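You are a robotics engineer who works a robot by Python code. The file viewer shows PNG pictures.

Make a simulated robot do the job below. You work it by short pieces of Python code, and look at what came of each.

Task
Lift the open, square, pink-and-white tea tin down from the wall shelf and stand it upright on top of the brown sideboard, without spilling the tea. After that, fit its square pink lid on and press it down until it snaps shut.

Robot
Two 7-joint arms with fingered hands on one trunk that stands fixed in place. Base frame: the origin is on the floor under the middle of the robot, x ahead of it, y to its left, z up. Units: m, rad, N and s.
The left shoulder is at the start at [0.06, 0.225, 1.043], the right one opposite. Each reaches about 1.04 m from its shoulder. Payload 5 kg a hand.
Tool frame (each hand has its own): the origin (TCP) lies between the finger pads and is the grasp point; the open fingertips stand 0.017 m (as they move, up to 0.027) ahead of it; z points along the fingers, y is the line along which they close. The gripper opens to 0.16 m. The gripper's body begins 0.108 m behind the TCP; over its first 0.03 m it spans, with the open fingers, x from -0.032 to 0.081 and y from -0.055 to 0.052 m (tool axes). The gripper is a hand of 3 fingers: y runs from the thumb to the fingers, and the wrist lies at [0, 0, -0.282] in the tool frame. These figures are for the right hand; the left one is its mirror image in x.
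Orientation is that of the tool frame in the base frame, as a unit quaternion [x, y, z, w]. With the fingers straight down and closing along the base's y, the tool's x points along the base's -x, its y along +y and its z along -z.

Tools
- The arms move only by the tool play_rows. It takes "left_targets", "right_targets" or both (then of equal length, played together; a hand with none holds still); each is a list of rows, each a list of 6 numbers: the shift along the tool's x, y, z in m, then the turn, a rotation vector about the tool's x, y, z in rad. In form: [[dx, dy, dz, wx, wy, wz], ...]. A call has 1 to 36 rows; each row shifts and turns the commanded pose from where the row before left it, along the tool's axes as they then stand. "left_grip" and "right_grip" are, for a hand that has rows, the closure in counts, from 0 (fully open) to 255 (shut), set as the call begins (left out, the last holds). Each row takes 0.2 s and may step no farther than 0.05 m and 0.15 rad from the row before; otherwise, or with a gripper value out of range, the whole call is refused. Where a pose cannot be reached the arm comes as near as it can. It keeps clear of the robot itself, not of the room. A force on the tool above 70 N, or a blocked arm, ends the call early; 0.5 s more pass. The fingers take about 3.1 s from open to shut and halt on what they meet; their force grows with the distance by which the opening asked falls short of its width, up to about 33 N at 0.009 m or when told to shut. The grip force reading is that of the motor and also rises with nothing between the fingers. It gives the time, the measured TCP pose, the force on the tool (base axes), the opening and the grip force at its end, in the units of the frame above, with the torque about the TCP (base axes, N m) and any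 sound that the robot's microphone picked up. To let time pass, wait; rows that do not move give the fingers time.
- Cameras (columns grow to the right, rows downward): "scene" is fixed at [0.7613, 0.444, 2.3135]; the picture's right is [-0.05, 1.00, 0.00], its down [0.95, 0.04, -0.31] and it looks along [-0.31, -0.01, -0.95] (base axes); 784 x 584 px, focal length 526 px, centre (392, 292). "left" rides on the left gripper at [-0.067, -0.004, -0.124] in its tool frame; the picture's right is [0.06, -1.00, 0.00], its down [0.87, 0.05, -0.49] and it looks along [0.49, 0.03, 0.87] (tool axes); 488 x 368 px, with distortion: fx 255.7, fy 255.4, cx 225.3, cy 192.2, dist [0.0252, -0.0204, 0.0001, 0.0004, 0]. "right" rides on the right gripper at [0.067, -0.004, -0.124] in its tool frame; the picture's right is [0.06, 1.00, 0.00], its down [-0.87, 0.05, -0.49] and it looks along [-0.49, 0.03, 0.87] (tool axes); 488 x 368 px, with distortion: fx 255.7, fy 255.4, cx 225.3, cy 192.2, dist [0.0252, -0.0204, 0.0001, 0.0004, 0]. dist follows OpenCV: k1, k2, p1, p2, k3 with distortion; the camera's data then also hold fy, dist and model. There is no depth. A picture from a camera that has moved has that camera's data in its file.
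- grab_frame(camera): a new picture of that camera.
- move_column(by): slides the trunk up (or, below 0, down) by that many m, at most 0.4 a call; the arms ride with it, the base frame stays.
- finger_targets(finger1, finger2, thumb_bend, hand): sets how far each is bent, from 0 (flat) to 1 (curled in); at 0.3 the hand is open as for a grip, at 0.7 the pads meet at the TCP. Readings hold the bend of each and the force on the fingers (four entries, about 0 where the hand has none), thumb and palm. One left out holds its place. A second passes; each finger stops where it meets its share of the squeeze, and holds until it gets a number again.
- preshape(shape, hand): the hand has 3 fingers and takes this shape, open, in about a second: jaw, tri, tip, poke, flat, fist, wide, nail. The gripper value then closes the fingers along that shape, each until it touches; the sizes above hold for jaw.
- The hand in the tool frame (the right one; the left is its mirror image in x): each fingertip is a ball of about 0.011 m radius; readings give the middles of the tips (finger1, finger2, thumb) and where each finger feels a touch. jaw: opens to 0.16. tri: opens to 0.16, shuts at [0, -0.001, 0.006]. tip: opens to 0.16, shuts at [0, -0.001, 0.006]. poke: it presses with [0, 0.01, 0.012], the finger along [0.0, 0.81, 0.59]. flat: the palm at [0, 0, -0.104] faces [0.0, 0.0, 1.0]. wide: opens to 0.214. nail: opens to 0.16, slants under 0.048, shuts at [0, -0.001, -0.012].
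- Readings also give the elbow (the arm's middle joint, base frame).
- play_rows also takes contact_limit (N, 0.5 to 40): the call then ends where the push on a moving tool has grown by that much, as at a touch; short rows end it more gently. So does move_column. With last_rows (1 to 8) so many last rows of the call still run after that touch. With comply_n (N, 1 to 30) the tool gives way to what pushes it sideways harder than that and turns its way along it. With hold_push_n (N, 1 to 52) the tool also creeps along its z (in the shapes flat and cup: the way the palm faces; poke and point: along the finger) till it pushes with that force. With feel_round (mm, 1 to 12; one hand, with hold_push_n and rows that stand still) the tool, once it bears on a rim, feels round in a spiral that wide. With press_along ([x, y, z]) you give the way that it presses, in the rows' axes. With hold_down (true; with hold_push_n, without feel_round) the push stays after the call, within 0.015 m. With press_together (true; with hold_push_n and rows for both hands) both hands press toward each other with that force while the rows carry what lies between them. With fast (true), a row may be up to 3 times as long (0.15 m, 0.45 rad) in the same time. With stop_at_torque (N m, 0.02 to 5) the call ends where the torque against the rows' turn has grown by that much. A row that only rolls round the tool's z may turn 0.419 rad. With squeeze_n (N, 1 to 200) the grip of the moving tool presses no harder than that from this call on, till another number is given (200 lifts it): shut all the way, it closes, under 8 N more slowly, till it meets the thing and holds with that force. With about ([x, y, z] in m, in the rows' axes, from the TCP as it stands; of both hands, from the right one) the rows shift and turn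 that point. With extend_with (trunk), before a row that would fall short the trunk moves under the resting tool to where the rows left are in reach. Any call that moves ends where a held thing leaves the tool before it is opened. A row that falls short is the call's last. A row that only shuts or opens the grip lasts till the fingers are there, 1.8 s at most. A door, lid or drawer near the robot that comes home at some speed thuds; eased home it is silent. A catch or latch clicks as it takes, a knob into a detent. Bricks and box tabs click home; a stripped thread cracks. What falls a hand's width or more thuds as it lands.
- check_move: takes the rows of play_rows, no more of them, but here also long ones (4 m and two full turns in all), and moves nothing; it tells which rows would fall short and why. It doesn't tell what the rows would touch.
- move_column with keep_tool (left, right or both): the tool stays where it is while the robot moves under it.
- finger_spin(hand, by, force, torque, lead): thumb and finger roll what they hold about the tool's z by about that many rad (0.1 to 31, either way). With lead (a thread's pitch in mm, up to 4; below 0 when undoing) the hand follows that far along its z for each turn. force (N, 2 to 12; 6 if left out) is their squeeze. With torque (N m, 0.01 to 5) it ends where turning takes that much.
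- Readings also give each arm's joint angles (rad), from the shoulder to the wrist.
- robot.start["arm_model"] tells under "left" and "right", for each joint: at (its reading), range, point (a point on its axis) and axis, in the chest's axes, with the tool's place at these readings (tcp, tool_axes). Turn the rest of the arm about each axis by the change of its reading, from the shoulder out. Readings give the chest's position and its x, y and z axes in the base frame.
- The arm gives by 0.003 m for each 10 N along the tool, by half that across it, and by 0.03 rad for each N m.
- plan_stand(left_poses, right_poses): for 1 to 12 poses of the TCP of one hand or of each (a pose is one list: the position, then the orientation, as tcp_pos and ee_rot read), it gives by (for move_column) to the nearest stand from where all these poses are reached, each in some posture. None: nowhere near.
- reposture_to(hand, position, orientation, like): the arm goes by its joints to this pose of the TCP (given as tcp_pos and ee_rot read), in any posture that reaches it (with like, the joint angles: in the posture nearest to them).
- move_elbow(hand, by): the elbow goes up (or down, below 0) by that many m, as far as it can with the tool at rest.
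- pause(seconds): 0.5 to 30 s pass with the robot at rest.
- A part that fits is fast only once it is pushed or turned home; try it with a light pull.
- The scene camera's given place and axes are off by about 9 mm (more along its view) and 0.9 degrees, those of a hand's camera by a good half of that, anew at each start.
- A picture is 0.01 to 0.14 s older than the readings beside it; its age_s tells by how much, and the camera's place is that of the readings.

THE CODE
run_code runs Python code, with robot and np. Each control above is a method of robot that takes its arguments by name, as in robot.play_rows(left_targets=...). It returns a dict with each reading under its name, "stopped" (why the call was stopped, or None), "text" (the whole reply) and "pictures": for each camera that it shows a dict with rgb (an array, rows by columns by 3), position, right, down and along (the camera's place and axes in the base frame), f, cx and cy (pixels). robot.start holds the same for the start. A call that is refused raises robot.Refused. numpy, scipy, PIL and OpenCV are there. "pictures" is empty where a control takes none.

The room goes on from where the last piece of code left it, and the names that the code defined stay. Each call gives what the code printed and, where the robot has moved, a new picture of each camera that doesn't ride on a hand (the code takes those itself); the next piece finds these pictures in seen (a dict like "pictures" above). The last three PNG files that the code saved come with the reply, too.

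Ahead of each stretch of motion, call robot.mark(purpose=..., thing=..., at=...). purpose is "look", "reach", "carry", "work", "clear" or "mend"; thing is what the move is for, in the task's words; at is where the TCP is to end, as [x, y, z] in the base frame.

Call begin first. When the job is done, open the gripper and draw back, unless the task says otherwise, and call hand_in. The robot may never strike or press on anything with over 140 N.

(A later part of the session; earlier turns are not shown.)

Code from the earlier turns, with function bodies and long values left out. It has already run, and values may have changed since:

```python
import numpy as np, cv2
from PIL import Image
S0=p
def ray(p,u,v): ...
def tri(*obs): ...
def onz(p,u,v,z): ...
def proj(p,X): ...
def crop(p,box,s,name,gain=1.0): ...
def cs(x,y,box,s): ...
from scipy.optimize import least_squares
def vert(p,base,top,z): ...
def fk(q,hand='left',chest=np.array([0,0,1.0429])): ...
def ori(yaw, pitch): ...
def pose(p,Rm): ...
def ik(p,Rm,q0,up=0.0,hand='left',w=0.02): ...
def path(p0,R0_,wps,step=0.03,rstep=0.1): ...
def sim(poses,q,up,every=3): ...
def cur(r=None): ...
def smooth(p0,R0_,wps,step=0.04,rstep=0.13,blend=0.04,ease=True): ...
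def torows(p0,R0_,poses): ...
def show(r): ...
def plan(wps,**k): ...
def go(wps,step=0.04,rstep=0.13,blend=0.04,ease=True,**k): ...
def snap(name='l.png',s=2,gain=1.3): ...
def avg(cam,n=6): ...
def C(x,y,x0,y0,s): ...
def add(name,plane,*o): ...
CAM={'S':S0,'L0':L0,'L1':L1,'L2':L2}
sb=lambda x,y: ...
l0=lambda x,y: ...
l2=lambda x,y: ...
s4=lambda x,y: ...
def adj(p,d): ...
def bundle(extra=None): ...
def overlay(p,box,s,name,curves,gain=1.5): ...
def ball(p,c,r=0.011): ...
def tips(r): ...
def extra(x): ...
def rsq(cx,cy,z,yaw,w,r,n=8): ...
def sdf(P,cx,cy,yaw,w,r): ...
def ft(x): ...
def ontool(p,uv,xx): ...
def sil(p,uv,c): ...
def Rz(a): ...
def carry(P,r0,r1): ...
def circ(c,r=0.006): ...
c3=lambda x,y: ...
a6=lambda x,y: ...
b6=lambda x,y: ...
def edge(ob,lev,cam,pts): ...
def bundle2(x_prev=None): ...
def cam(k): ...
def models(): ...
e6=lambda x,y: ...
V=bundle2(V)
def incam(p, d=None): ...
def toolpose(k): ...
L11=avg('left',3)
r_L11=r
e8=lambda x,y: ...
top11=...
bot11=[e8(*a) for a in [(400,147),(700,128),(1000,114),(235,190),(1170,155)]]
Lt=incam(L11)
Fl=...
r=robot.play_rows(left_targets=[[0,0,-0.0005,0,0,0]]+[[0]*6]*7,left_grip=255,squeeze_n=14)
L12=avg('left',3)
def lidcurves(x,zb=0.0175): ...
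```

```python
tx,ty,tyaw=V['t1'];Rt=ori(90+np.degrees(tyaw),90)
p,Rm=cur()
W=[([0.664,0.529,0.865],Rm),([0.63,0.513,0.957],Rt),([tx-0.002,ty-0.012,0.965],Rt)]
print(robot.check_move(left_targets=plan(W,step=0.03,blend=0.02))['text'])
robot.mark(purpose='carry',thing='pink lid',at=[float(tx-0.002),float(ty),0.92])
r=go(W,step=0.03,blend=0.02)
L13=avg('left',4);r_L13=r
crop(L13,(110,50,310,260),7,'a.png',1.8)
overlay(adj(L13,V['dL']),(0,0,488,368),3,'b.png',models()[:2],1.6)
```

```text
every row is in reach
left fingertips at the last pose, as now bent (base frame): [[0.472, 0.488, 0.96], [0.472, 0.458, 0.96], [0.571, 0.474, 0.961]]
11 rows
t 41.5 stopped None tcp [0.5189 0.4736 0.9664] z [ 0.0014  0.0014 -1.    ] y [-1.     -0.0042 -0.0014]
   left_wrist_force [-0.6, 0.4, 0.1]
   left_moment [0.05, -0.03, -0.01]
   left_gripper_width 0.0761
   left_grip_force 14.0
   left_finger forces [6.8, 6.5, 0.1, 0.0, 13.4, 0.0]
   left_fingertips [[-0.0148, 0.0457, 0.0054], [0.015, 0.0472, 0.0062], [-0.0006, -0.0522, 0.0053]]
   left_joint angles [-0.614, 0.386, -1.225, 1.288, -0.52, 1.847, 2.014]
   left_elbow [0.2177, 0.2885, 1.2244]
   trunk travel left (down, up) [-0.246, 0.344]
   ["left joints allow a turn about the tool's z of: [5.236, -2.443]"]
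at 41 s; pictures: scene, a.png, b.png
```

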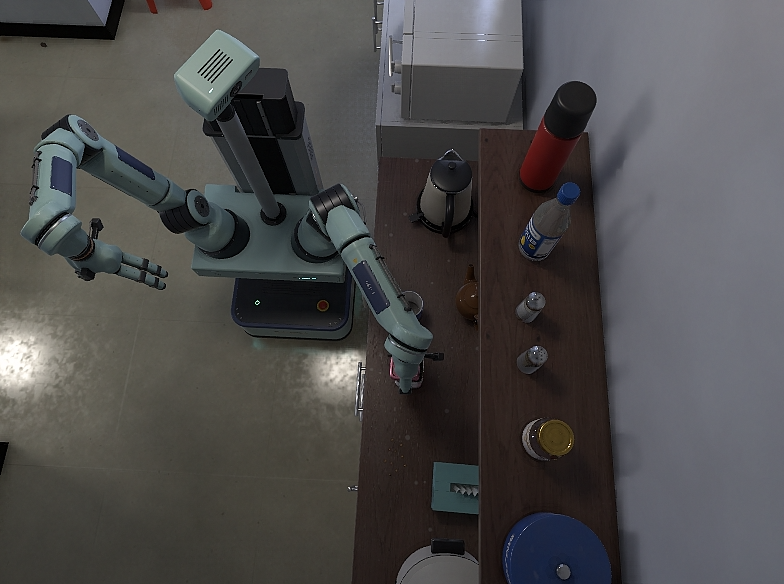

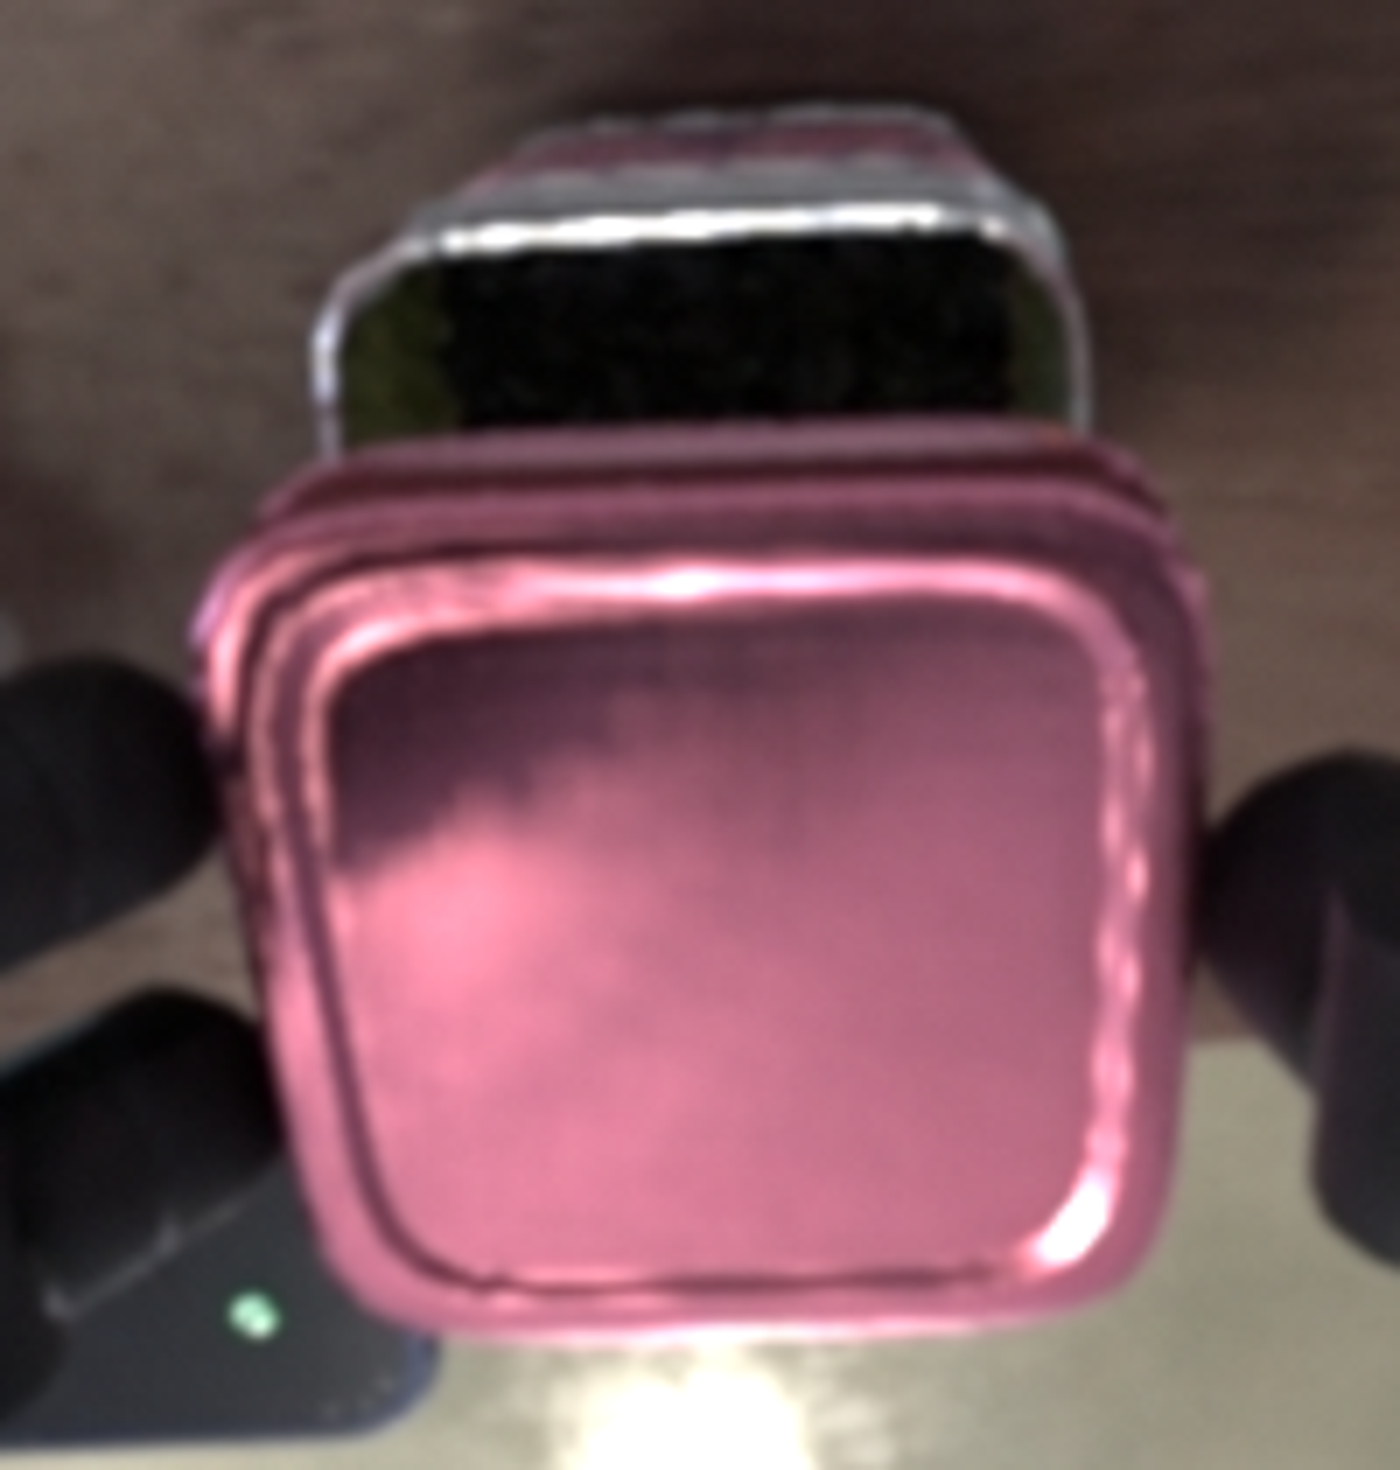

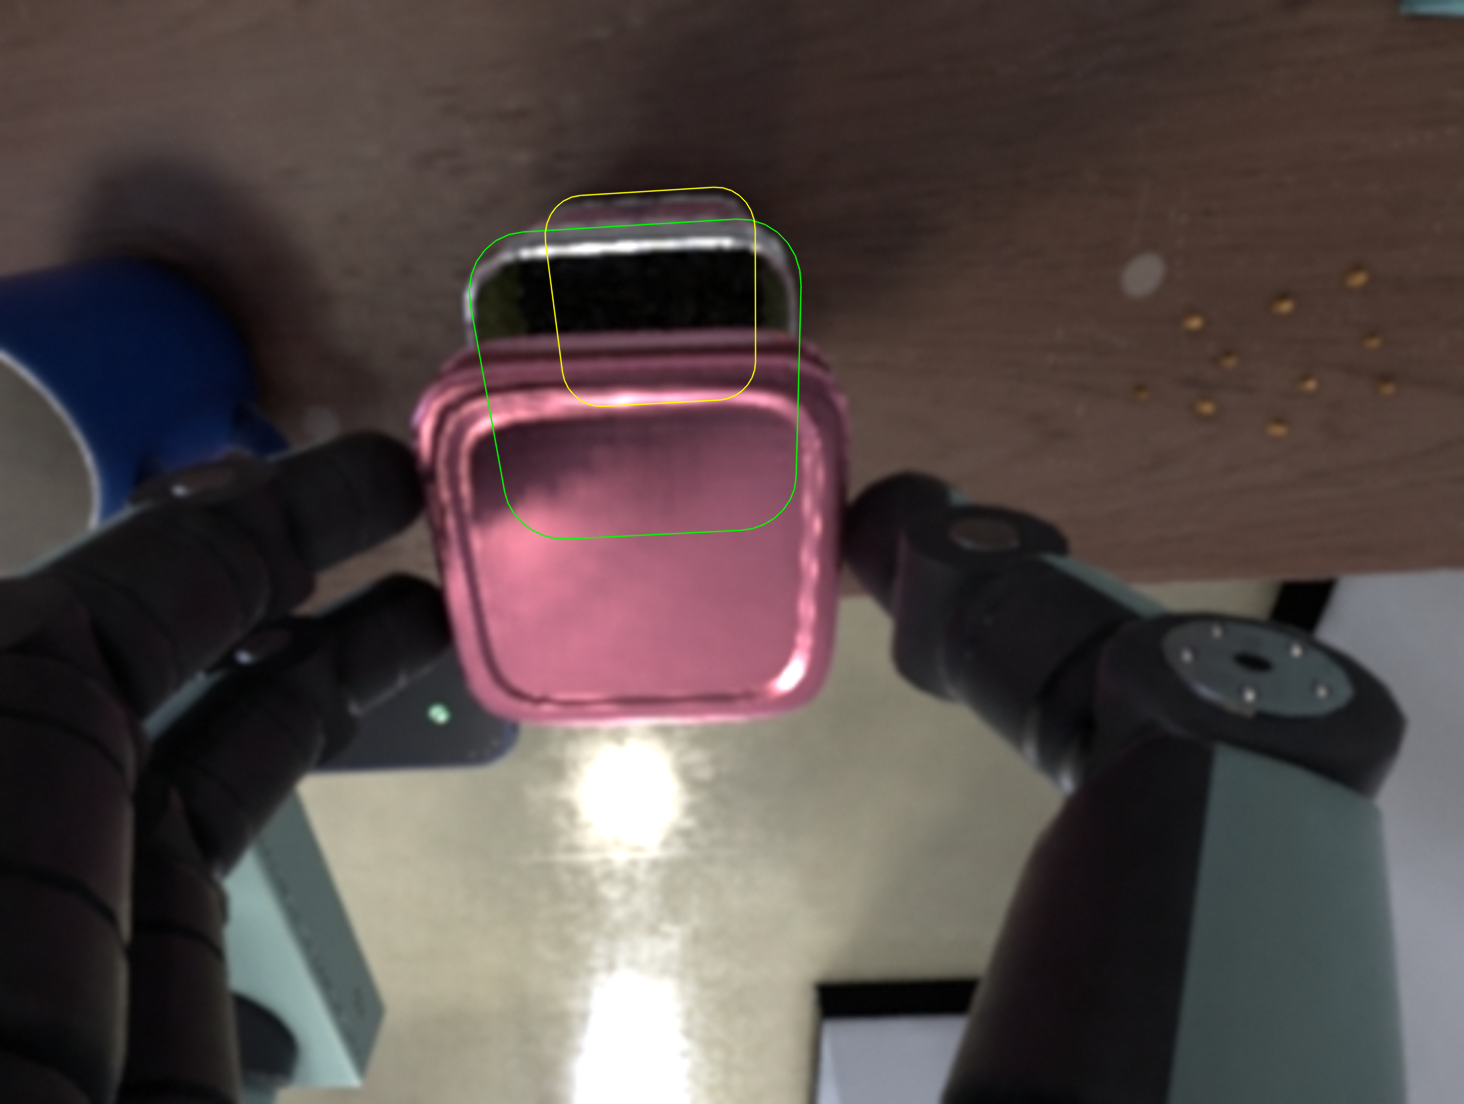

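```python
e7=lambda x,y:C(x,y,110,50,7)
rim13=[e7(*a) for a in [(480,227),(700,212),(900,201),(312,350),(316,410),(321,450),(1088,350),(1091,410),(345,280),(400,243),(1062,275)]]
top13=[e7(*a) for a in [(193,660),(240,880),(290,1130),(520,1345),(750,1340),(950,1330),(1212,680),(1200,900),(1180,1130),(360,1300),(1125,1280),(222,570)]]
bot13=[e7(*a) for a in [(450,436),(700,424),(1000,412),(300,475),(1130,448)]]
Lt=incam(L13)
for zb in [0.0175,0.021]:
  for hh in [0.016,0.018]:
    Fl=least_squares(lambda x:[sdf(onz(Lt,*u,zb-hh),*x[:5]) for u in top13]+[sdf(onz(Lt,*u,zb),*x[:5]) for u in bot13],[0,0,0,0.077,0.015],x_scale=0.01)
    print('lid',zb,hh,Fl.x,np.abs(Fl.fun).max().round(4))
for zr in [0.050,0.052,0.055]:
    Ft=least_squares(lambda x:[sdf(onz(Lt,*u,zr),*x[:4],0.0137) for u in rim13],[-0.01,0,0,0.072],x_scale=0.01)
    print('tin',zr,Ft.x,np.abs(Ft.fun).max().round(4))
CAM.update(L11=L11,L13=L13)
edge('lid','top','L11',top11[:11]);edge('lid','bot','L11',bot11);edge('t1','top','L13',rim13)
for n,a in dict(C=(286,170),c0=(847,735),c1=(979,716),c3=(893,828)).items(): add(n,'sb',('L11',c3(*a)))
for n,a in dict(c0=(1193,322),c1=(1283,305),c2=(1357,277),c3=(1205,407)).items(): add(n,'sb',('L13',c3(*a)))
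V=bundle2(V)
print(toolpose('L13'),cur(),toolpose('L11'))
```

```text
lid 0.0175 0.016 [ 0.0002 -0.0022  0.0125  0.0755  0.0145] 0.0009
lid 0.0175 0.018 [-0.0007 -0.0023  0.0131  0.074   0.0139] 0.0009
lid 0.021 0.016 [ 0.0021 -0.0019  0.0124  0.0776  0.015 ] 0.001
lid 0.021 0.018 [ 0.0012 -0.002   0.013   0.0762  0.0144] 0.0009
tin 0.05 [-0.0132 -0.0007 -0.0074  0.0719] 0.0005
tin 0.052 [-0.0125 -0.0005 -0.008   0.0727] 0.0006
tin 0.055 [-0.0116 -0.0004 -0.0088  0.0739] 0.0007
dS [ 0.0085 -0.0016 -0.0125  0.0019 -0.0018 -0.0032] [0.0023 0.0019 0.0026 0.0016 0.0019 0.0025]
dL [ 0.0091 -0.0019 -0.0004 -0.0071  0.0043 -0.006 ] [0.0008 0.0008 0.0012 0.0019 0.0017 0.0024]
z [0.7997 1.3291] [0.0015 0.0014]
t0 [0.4311 0.7957 0.2325] [0.0008 0.001  0.0049]
t1 [0.5198 0.4857 0.0053] [0.0009 0.0009 0.0075]
tin [0.0734 0.0143 0.113 ] [0.0004 0.0005 0.0007]
lid [0.6691 0.5307 0.008 ] [0.001 0.001 0.008]
lidd [0.0776 0.0155 0.0159] [0.0004 0.0007 0.0004]
nL0 [-0.0001  0.0002 -0.0001 -0.0013 -0.0012 -0.0007] 
nL1 [ 0.0001  0.0003 -0.     -0.0034  0.0016 -0.0011] 
nL2 [-0.0005 -0.0002  0.0004 -0.0023  0.0002  0.0008] 
nL9 [-0.0003  0.0001 -0.0006 -0.0014  0.0003 -0.    ] 
nL3 [ 0.      0.0003 -0.0004 -0.0006  0.0005 -0.0002] 
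nL4 [ 0.0005  0.0001  0.0005  0.0004  0.0006 -0.0003] 
nL5 [-0.      0.0008  0.0003 -0.0001  0.0004 -0.0001] 
nL7 [-0.0001  0.0003  0.0002 -0.0011 -0.0007  0.0012] 
nL10 [-0.0008 -0.0004 -0.0011  0.0031 -0.0012  0.0006] 
nL11 [ 0.0009 -0.0005  0.0002  0.005  -0.0005  0.0005] 
nL13 [ 0.0007 -0.0021  0.0002  0.003   0.0009 -0.0018] 
rms 0.6695857098768709 3.846704677052344
(array([0.5191, 0.4728, 0.9656]), array([[ 0.0041, -1.    ,  0.0009],
       [-1.    , -0.0041,  0.0017],
       [-0.0017, -0.0009, -1.    ]])) (array([0.5189, 0.4736, 0.9664]), array([[ 0.0042, -1.    ,  0.0014],
       [-1.    , -0.0042,  0.0014],
       [-0.0014, -0.0014, -1.    ]])) (array([0.6682, 0.5317, 0.8186]), array([[ 0.0085, -1.    ,  0.0004],
       [-0.9999, -0.0085,  0.0064],
       [-0.0064, -0.0004, -1.    ]]))
at 41 s; pictures: none, as the robot has not moved
```

```python
wts=[0.25,0.4,0.25,0.1]
rows=[[-0.0130*a,0.0015*a,b,0,0,-0.014*a] for a,b in zip(wts,[0.005,0.009,0.008,0.005])]
r=robot.play_rows(left_targets=rows);show(r)
L14=avg('left',4);r_L14=r
crop(L14,(110,50,310,260),7,'a.png',1.8)
```

```text
t 42.5 stopped None tcp [0.5183 0.4858 0.9388] z [-0.0028 -0.     -1.    ] y [-0.9999 -0.0113  0.0028]
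   left_wrist_force [0.1, 0.1, -0.3]
   left_moment [-0.01, 0.01, 0.03]
   left_gripper_width 0.0761
   left_grip_force 14.4
   left_finger forces [6.8, 6.5, 0.1, 0.0, 13.4, 0.1]
   left_fingertips [[-0.0148, 0.0457, 0.0054], [0.015, 0.0472, 0.0062], [-0.0006, -0.0522, 0.0053]]
   left_joint angles [-0.574, 0.396, -1.218, 1.34, -0.466, 1.759, 2.03]
   left_elbow [0.2214, 0.2933, 1.2205]
   trunk travel left (down, up) [-0.246, 0.344]
   ["left joints allow a turn about the tool's z of: [5.236, -2.443]"]
at 43 s; pictures: scene, a.png
```

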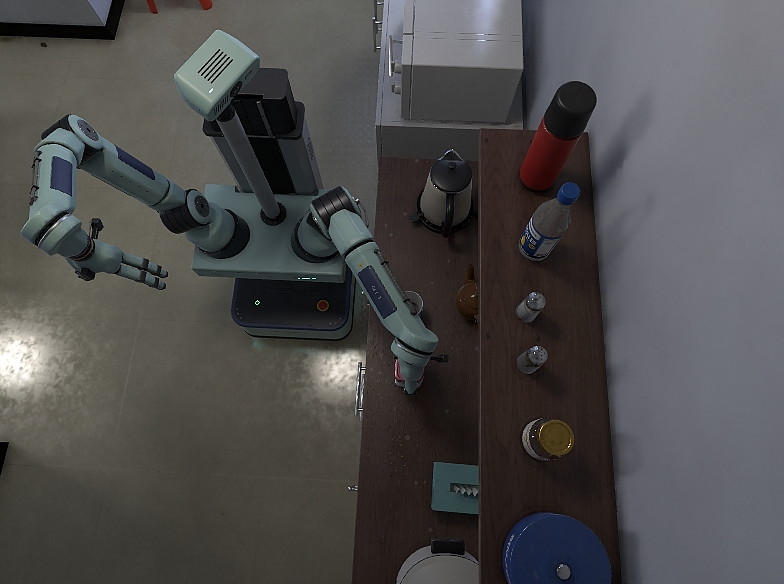

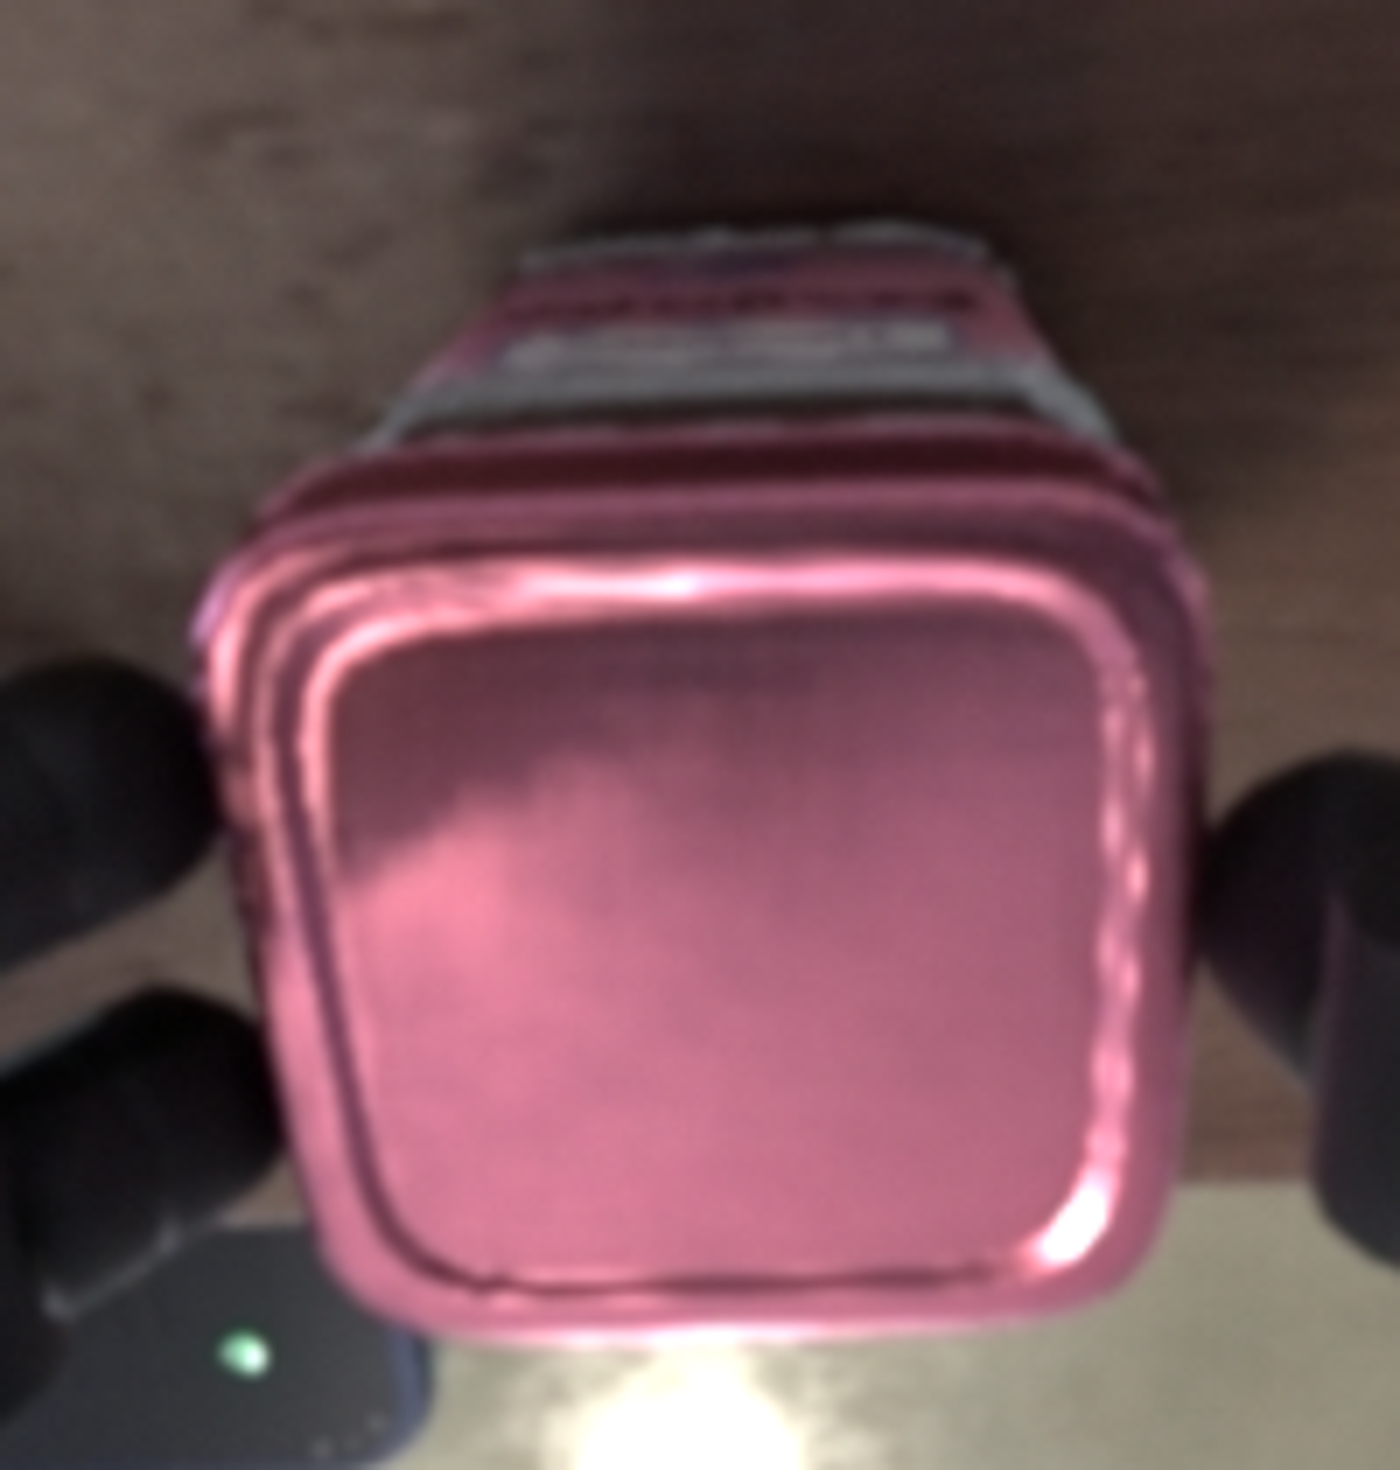

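```python
def tincur(x,y,a,zr): return [(rsq(x,y,zr,a,0.073,0.0137),(0,255,0)),(rsq(x,y,zr+0.018,a,0.0745,0.0145),(0,255,255)),(rsq(x,y,zr+0.113,a,0.0745,0.0145),(255,255,0))]
overlay(incam(L13),(130,55,290,135),9,'a.png',tincur(-0.0122,-0.0005,-0.004,0.053),2.2)
overlay(incam(L14),(130,55,290,135),9,'b.png',tincur(0.0008,-0.002,0.011,0.026),2.2)
```

```text
at 43 s; pictures: a.png, b.png
```

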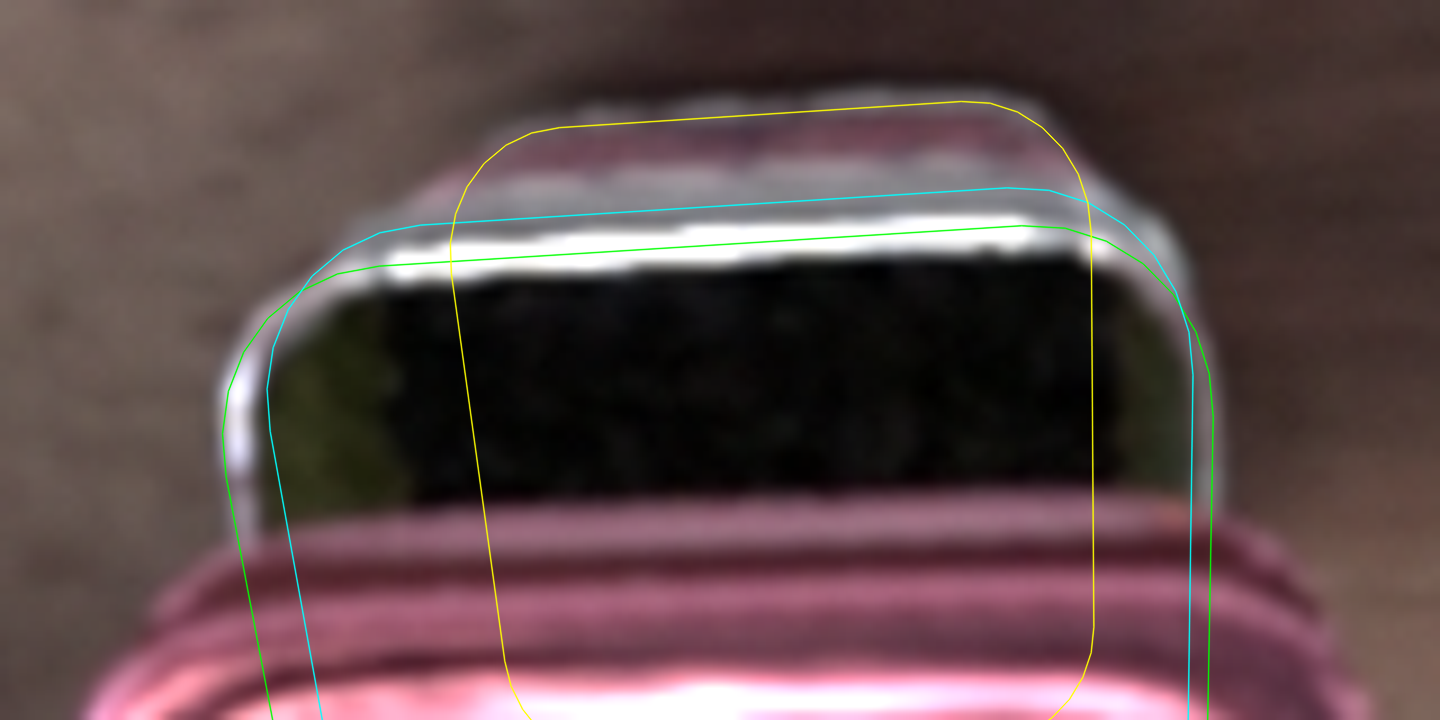

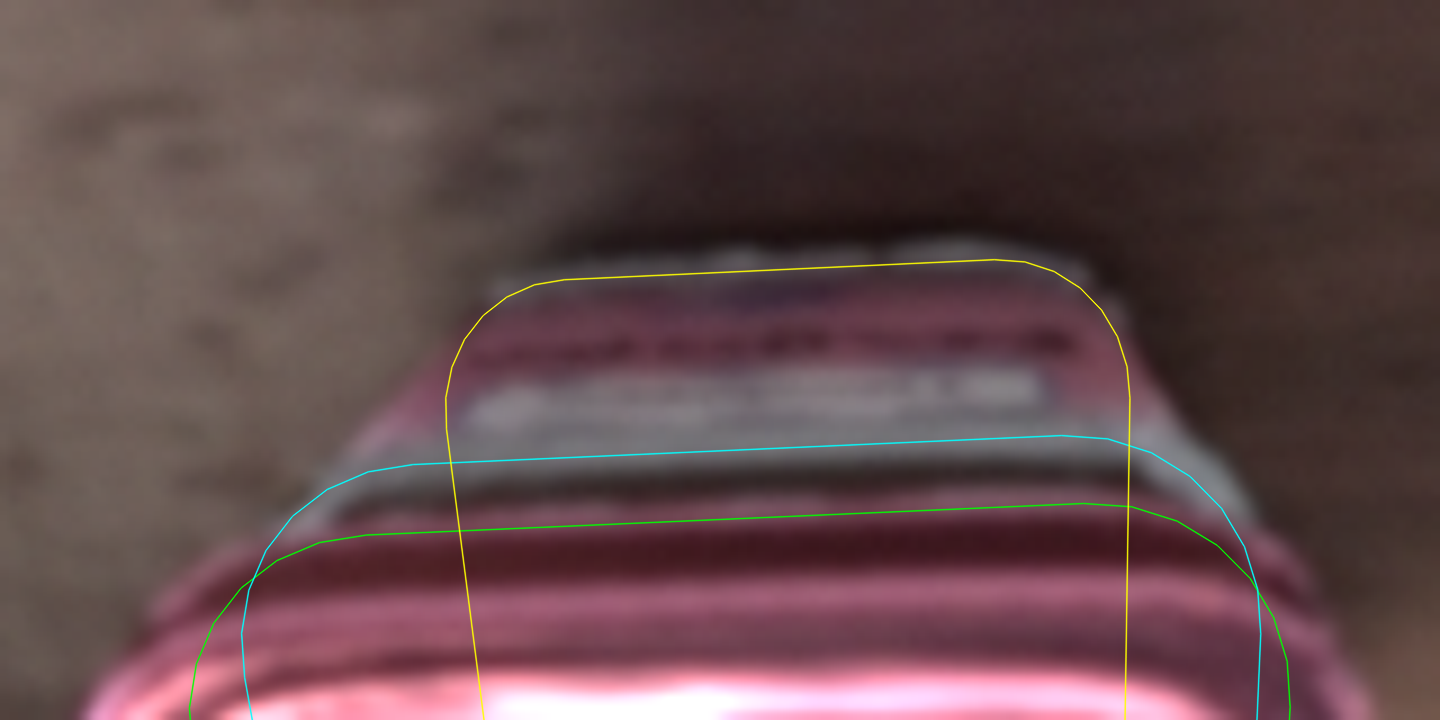

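```python
robot.mark(purpose='work',thing='pink lid',at=[0.518,0.486,0.917])
r=robot.play_rows(left_targets=[[0,0,0.002,0,0,0]]*13,contact_limit=5);show(r)
L15=avg('left',4);r_L15=r
crop(L15,(110,50,310,260),7,'a.png',1.8)
```

```text
t 45.9 stopped stopped in row 13 (left hand): the force on the tool changed by as much as was asked; the commanded pose now lies on the row's line, as far along as the tool got tcp [0.5178 0.4861 0.915 ] z [-0.0028 -0.     -1.    ] y [-0.9999 -0.0113  0.0028]
   left_wrist_force [-0.3, 0.6, 1.7]
   left_moment [0.01, -0.03, 0.01]
   left_gripper_width 0.0761
   left_grip_force 13.9
   left_finger forces [7.1, 6.4, 0.0, 0.1, 13.5, 0.0]
   left_fingertips [[-0.0148, 0.0457, 0.0054], [0.015, 0.0472, 0.0062], [-0.0006, -0.0522, 0.0053]]
   left_joint angles [-0.576, 0.394, -1.216, 1.405, -0.428, 1.67, 2.066]
   left_elbow [0.2217, 0.2943, 1.2229]
   trunk travel left (down, up) [-0.246, 0.344]
   ["left joints allow a turn about the tool's z of: [5.236, -2.443]", "stopped in row 13 (left hand): the force on the tool changed by as much as was asked; the commanded pose now lies on the row's line, as far along as the tool got"]
at 46 s; pictures: scene, a.png
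```

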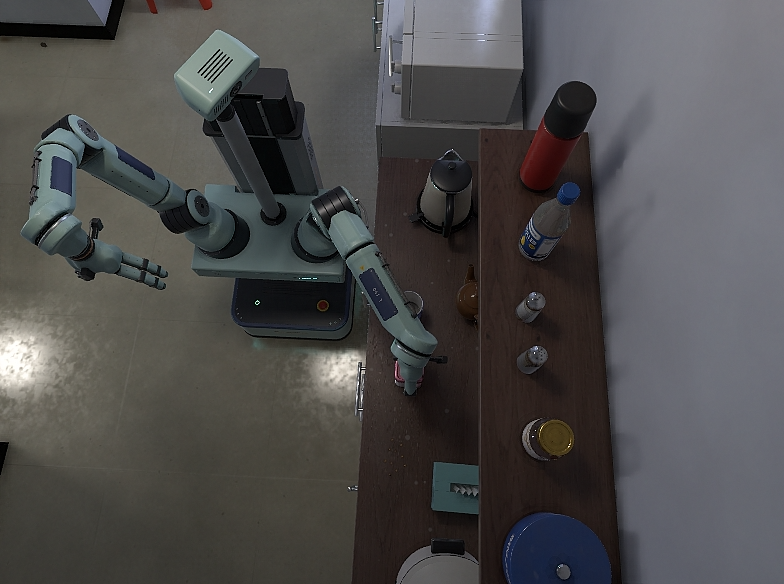

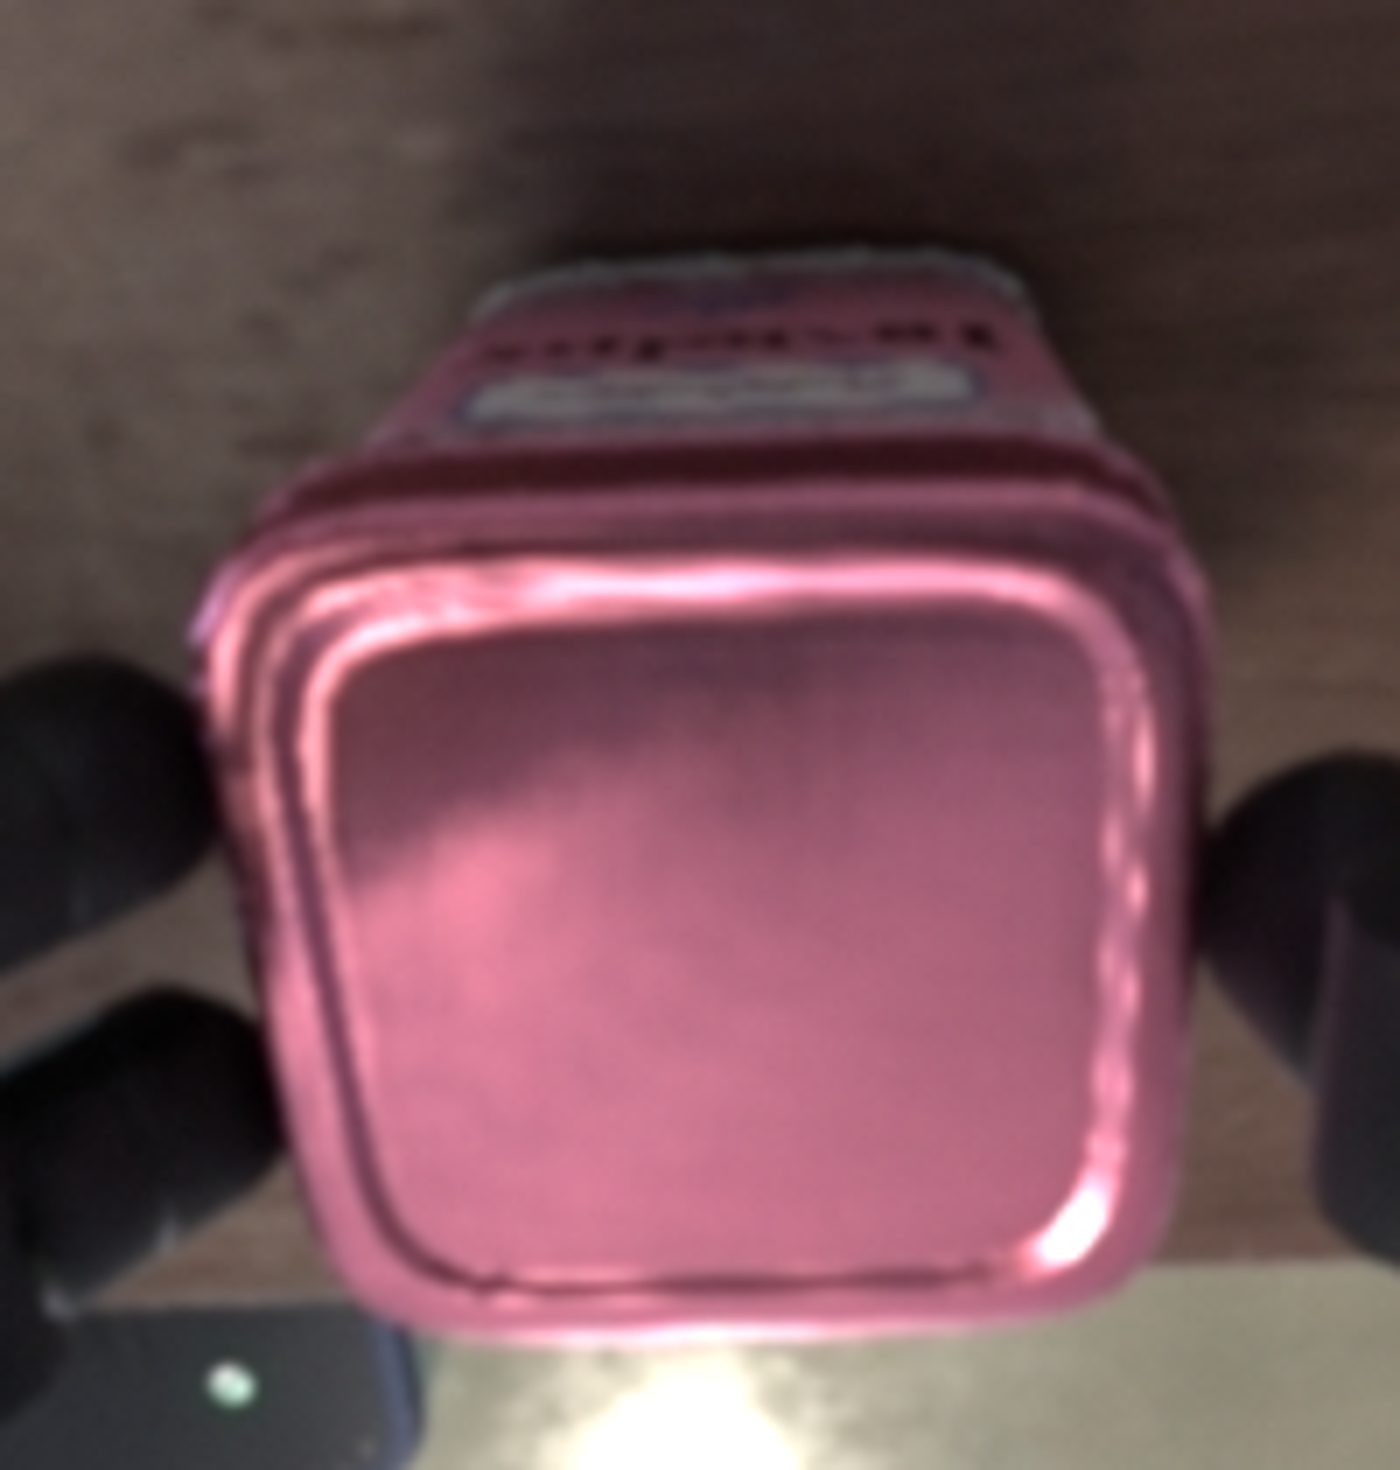

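```python
r=robot.play_rows(left_targets=[[0]*6]*8,left_grip=255,squeeze_n=26,hold_push_n=24);show(r)
L16=avg('left',4);r_L16=r
crop(L16,(110,50,310,260),7,'a.png',1.8)
```

```text
t 47.6 stopped None tcp [0.5187 0.4854 0.9152] z [-0.      0.0057 -1.    ] y [-0.9999 -0.0113 -0.    ]
   left_wrist_force [-0.4, 1.3, 22.9]
   left_moment [0.01, 0.13, -0.04]
   left_gripper_width 0.0747
   left_grip_force 25.7
   left_finger forces [14.3, 13.8, 0.0, 0.0, 27.7, 0.0]
   left_fingertips [[-0.0148, 0.0457, 0.0054], [0.015, 0.0472, 0.0062], [-0.0003, -0.0507, 0.0036]]
   left_joint angles [-0.571, 0.4, -1.215, 1.408, -0.421, 1.662, 2.068]
   left_elbow [0.2196, 0.2964, 1.2201]
   trunk travel left (down, up) [-0.246, 0.344]
   ["left joints allow a turn about the tool's z of: [5.411, -2.443]", 'heard: snap']
at 48 s; pictures: scene, a.png
```

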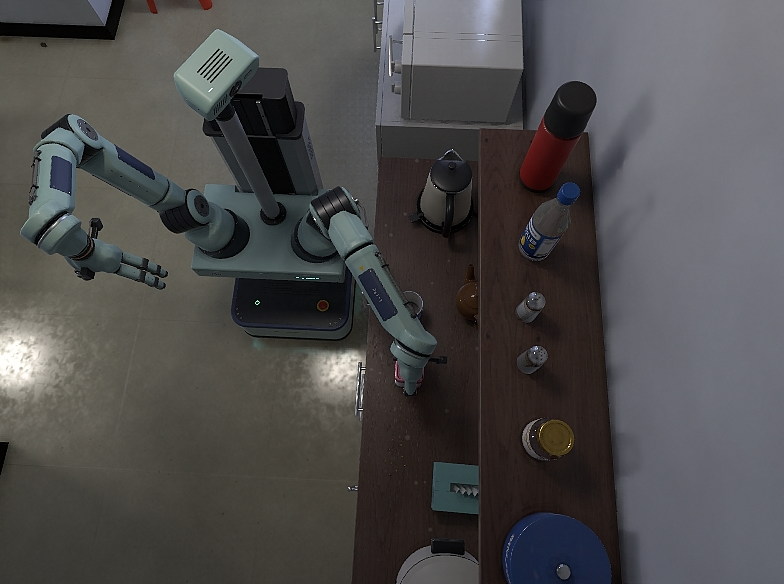

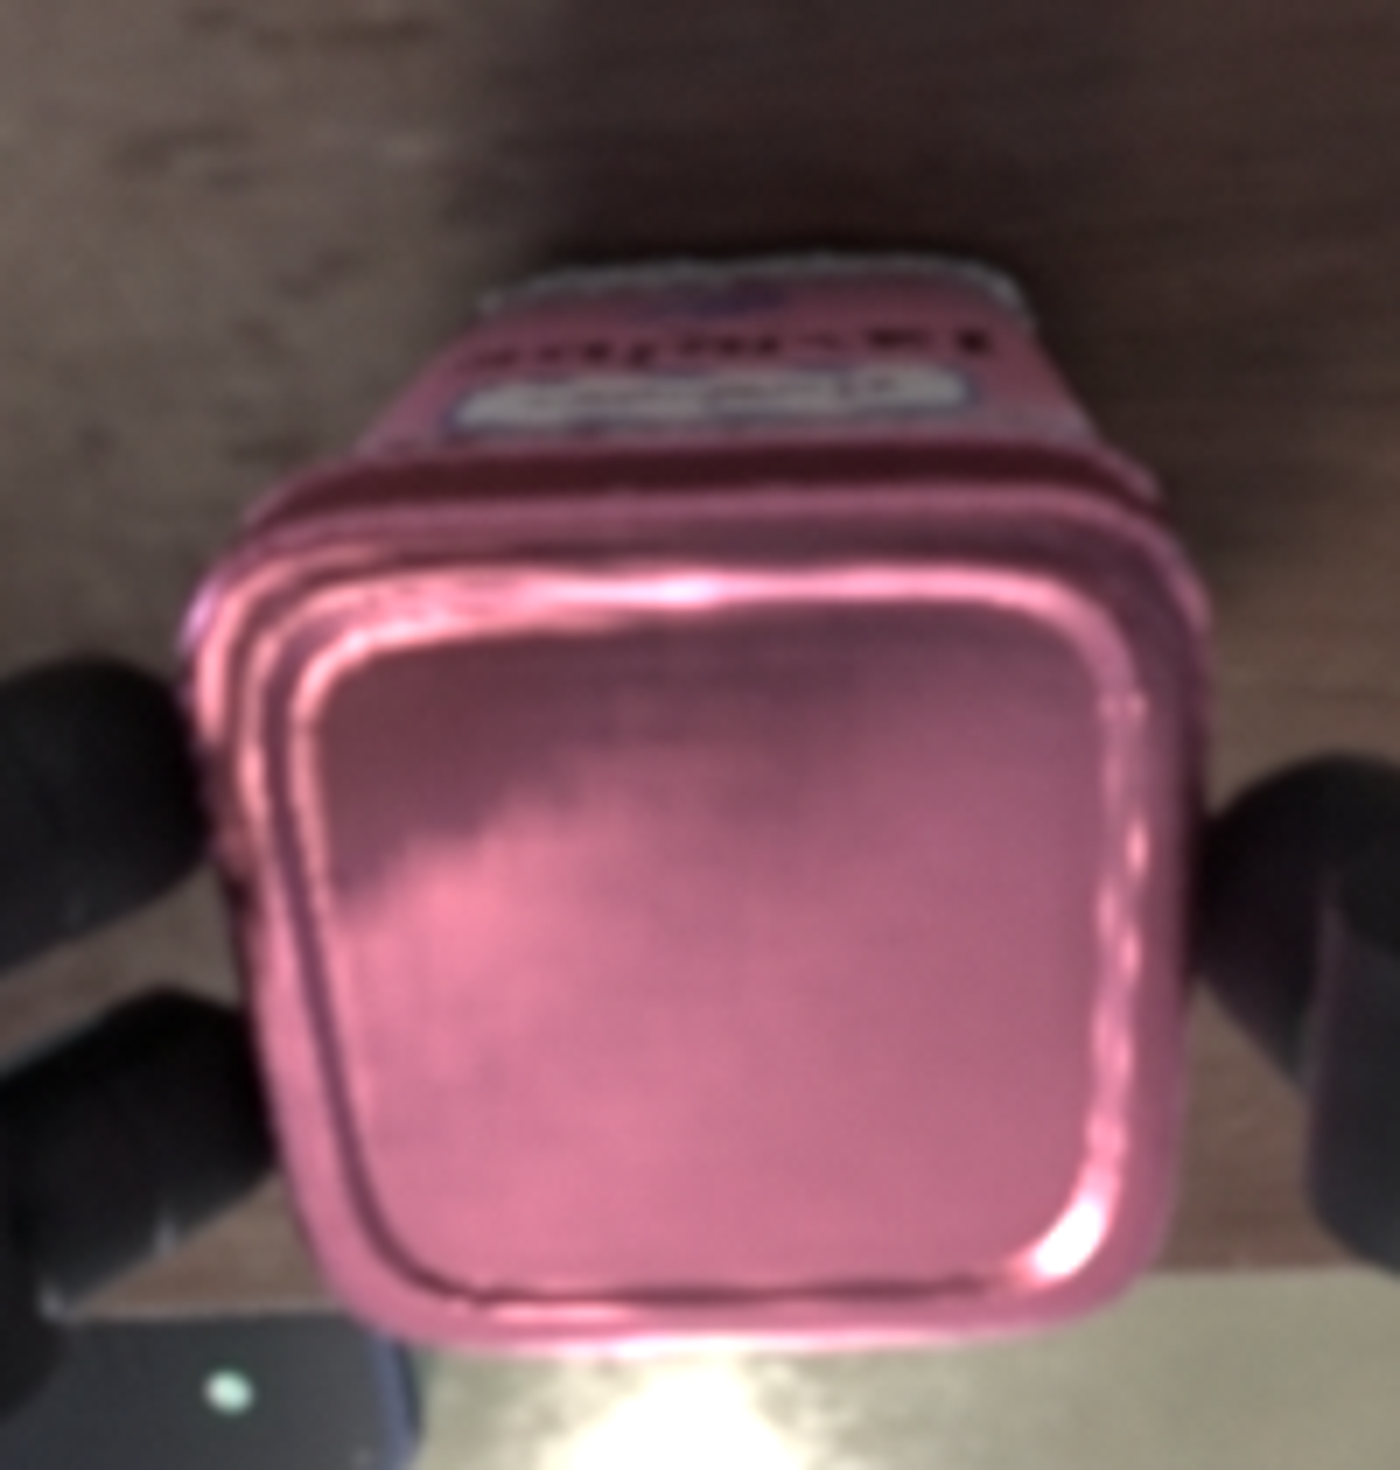

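```python
robot.mark(purpose='clear',thing='pink lid',at=[0.5,0.36,1.02])
r=robot.play_rows(left_targets=[[0]*6]*3,left_grip=70,squeeze_n=200);show(r)
if r['left_gripper_width']>0.09:
    p,Rm=cur()
    r=go([(p+[0,0,0.06],Rm),([0.5,0.36,1.02],ori(90,50))],step=0.035,blend=0.02,left_grip=0)
L17=avg('left',4)
crop(L17,(0,0,488,368),3,'a.png',1.5)
S17=avg('scene',2)
Image.fromarray(np.clip(np.hstack([S0['rgb'][60:584,340:660].astype(float),S17['rgb'][60:584,340:660]])*1.7,0,255).astype(np.uint8)).resize((1280,1048),Image.BICUBIC).save('b.png')
```

```text
t 50.6 stopped None tcp [0.5186 0.4865 0.9151] z [-0.0014  0.0014 -1.    ] y [-0.9999 -0.0113  0.0014]
   left_wrist_force [0.3, -0.5, 0.0]
   left_moment [0.01, -0.04, -0.05]
   left_gripper_width 0.1144
   left_grip_force 0.1
   left_finger forces [0.0, 0.0, 0.0, 0.0, 0.0, 0.0]
   left_fingertips [[-0.0148, 0.0682, 0.0069], [0.0156, 0.0677, 0.0069], [0.0004, -0.0696, 0.0047]]
   left_joint angles [-0.567, 0.4, -1.213, 1.4, -0.424, 1.674, 2.061]
   left_elbow [0.2232, 0.2982, 1.2209]
   trunk travel left (down, up) [-0.246, 0.344]
   ["left joints allow a turn about the tool's z of: [5.236, -2.443]"]
10 rows
t 53.1 stopped None tcp [0.4997 0.3585 1.009 ] z [-0.0078  0.6478 -0.7617] y [-1.     -0.0086  0.0029]
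   left_wrist_force [-0.1, -0.9, 0.2]
   left_moment [0.03, 0.01, -0.03]
   left_gripper_width 0.1599
   left_grip_force 0.2
   left_finger forces [0.0, 0.1, 0.0, 0.1, 0.1, 0.0]
   left_fingertips [[-0.0152, 0.0912, 0.0061], [0.0157, 0.0911, 0.0059], [0.0002, -0.092, 0.0051]]
   left_joint angles [-1.34, 0.572, -1.456, 1.628, -0.986, 1.653, 2.665]
   left_elbow [0.1524, 0.1431, 1.2419]
   trunk travel left (down, up) [-0.246, 0.344]
   ["left joints allow a turn about the tool's z of: [5.76, -1.571]"]
at 53 s; pictures: scene, a.png, b.png
```

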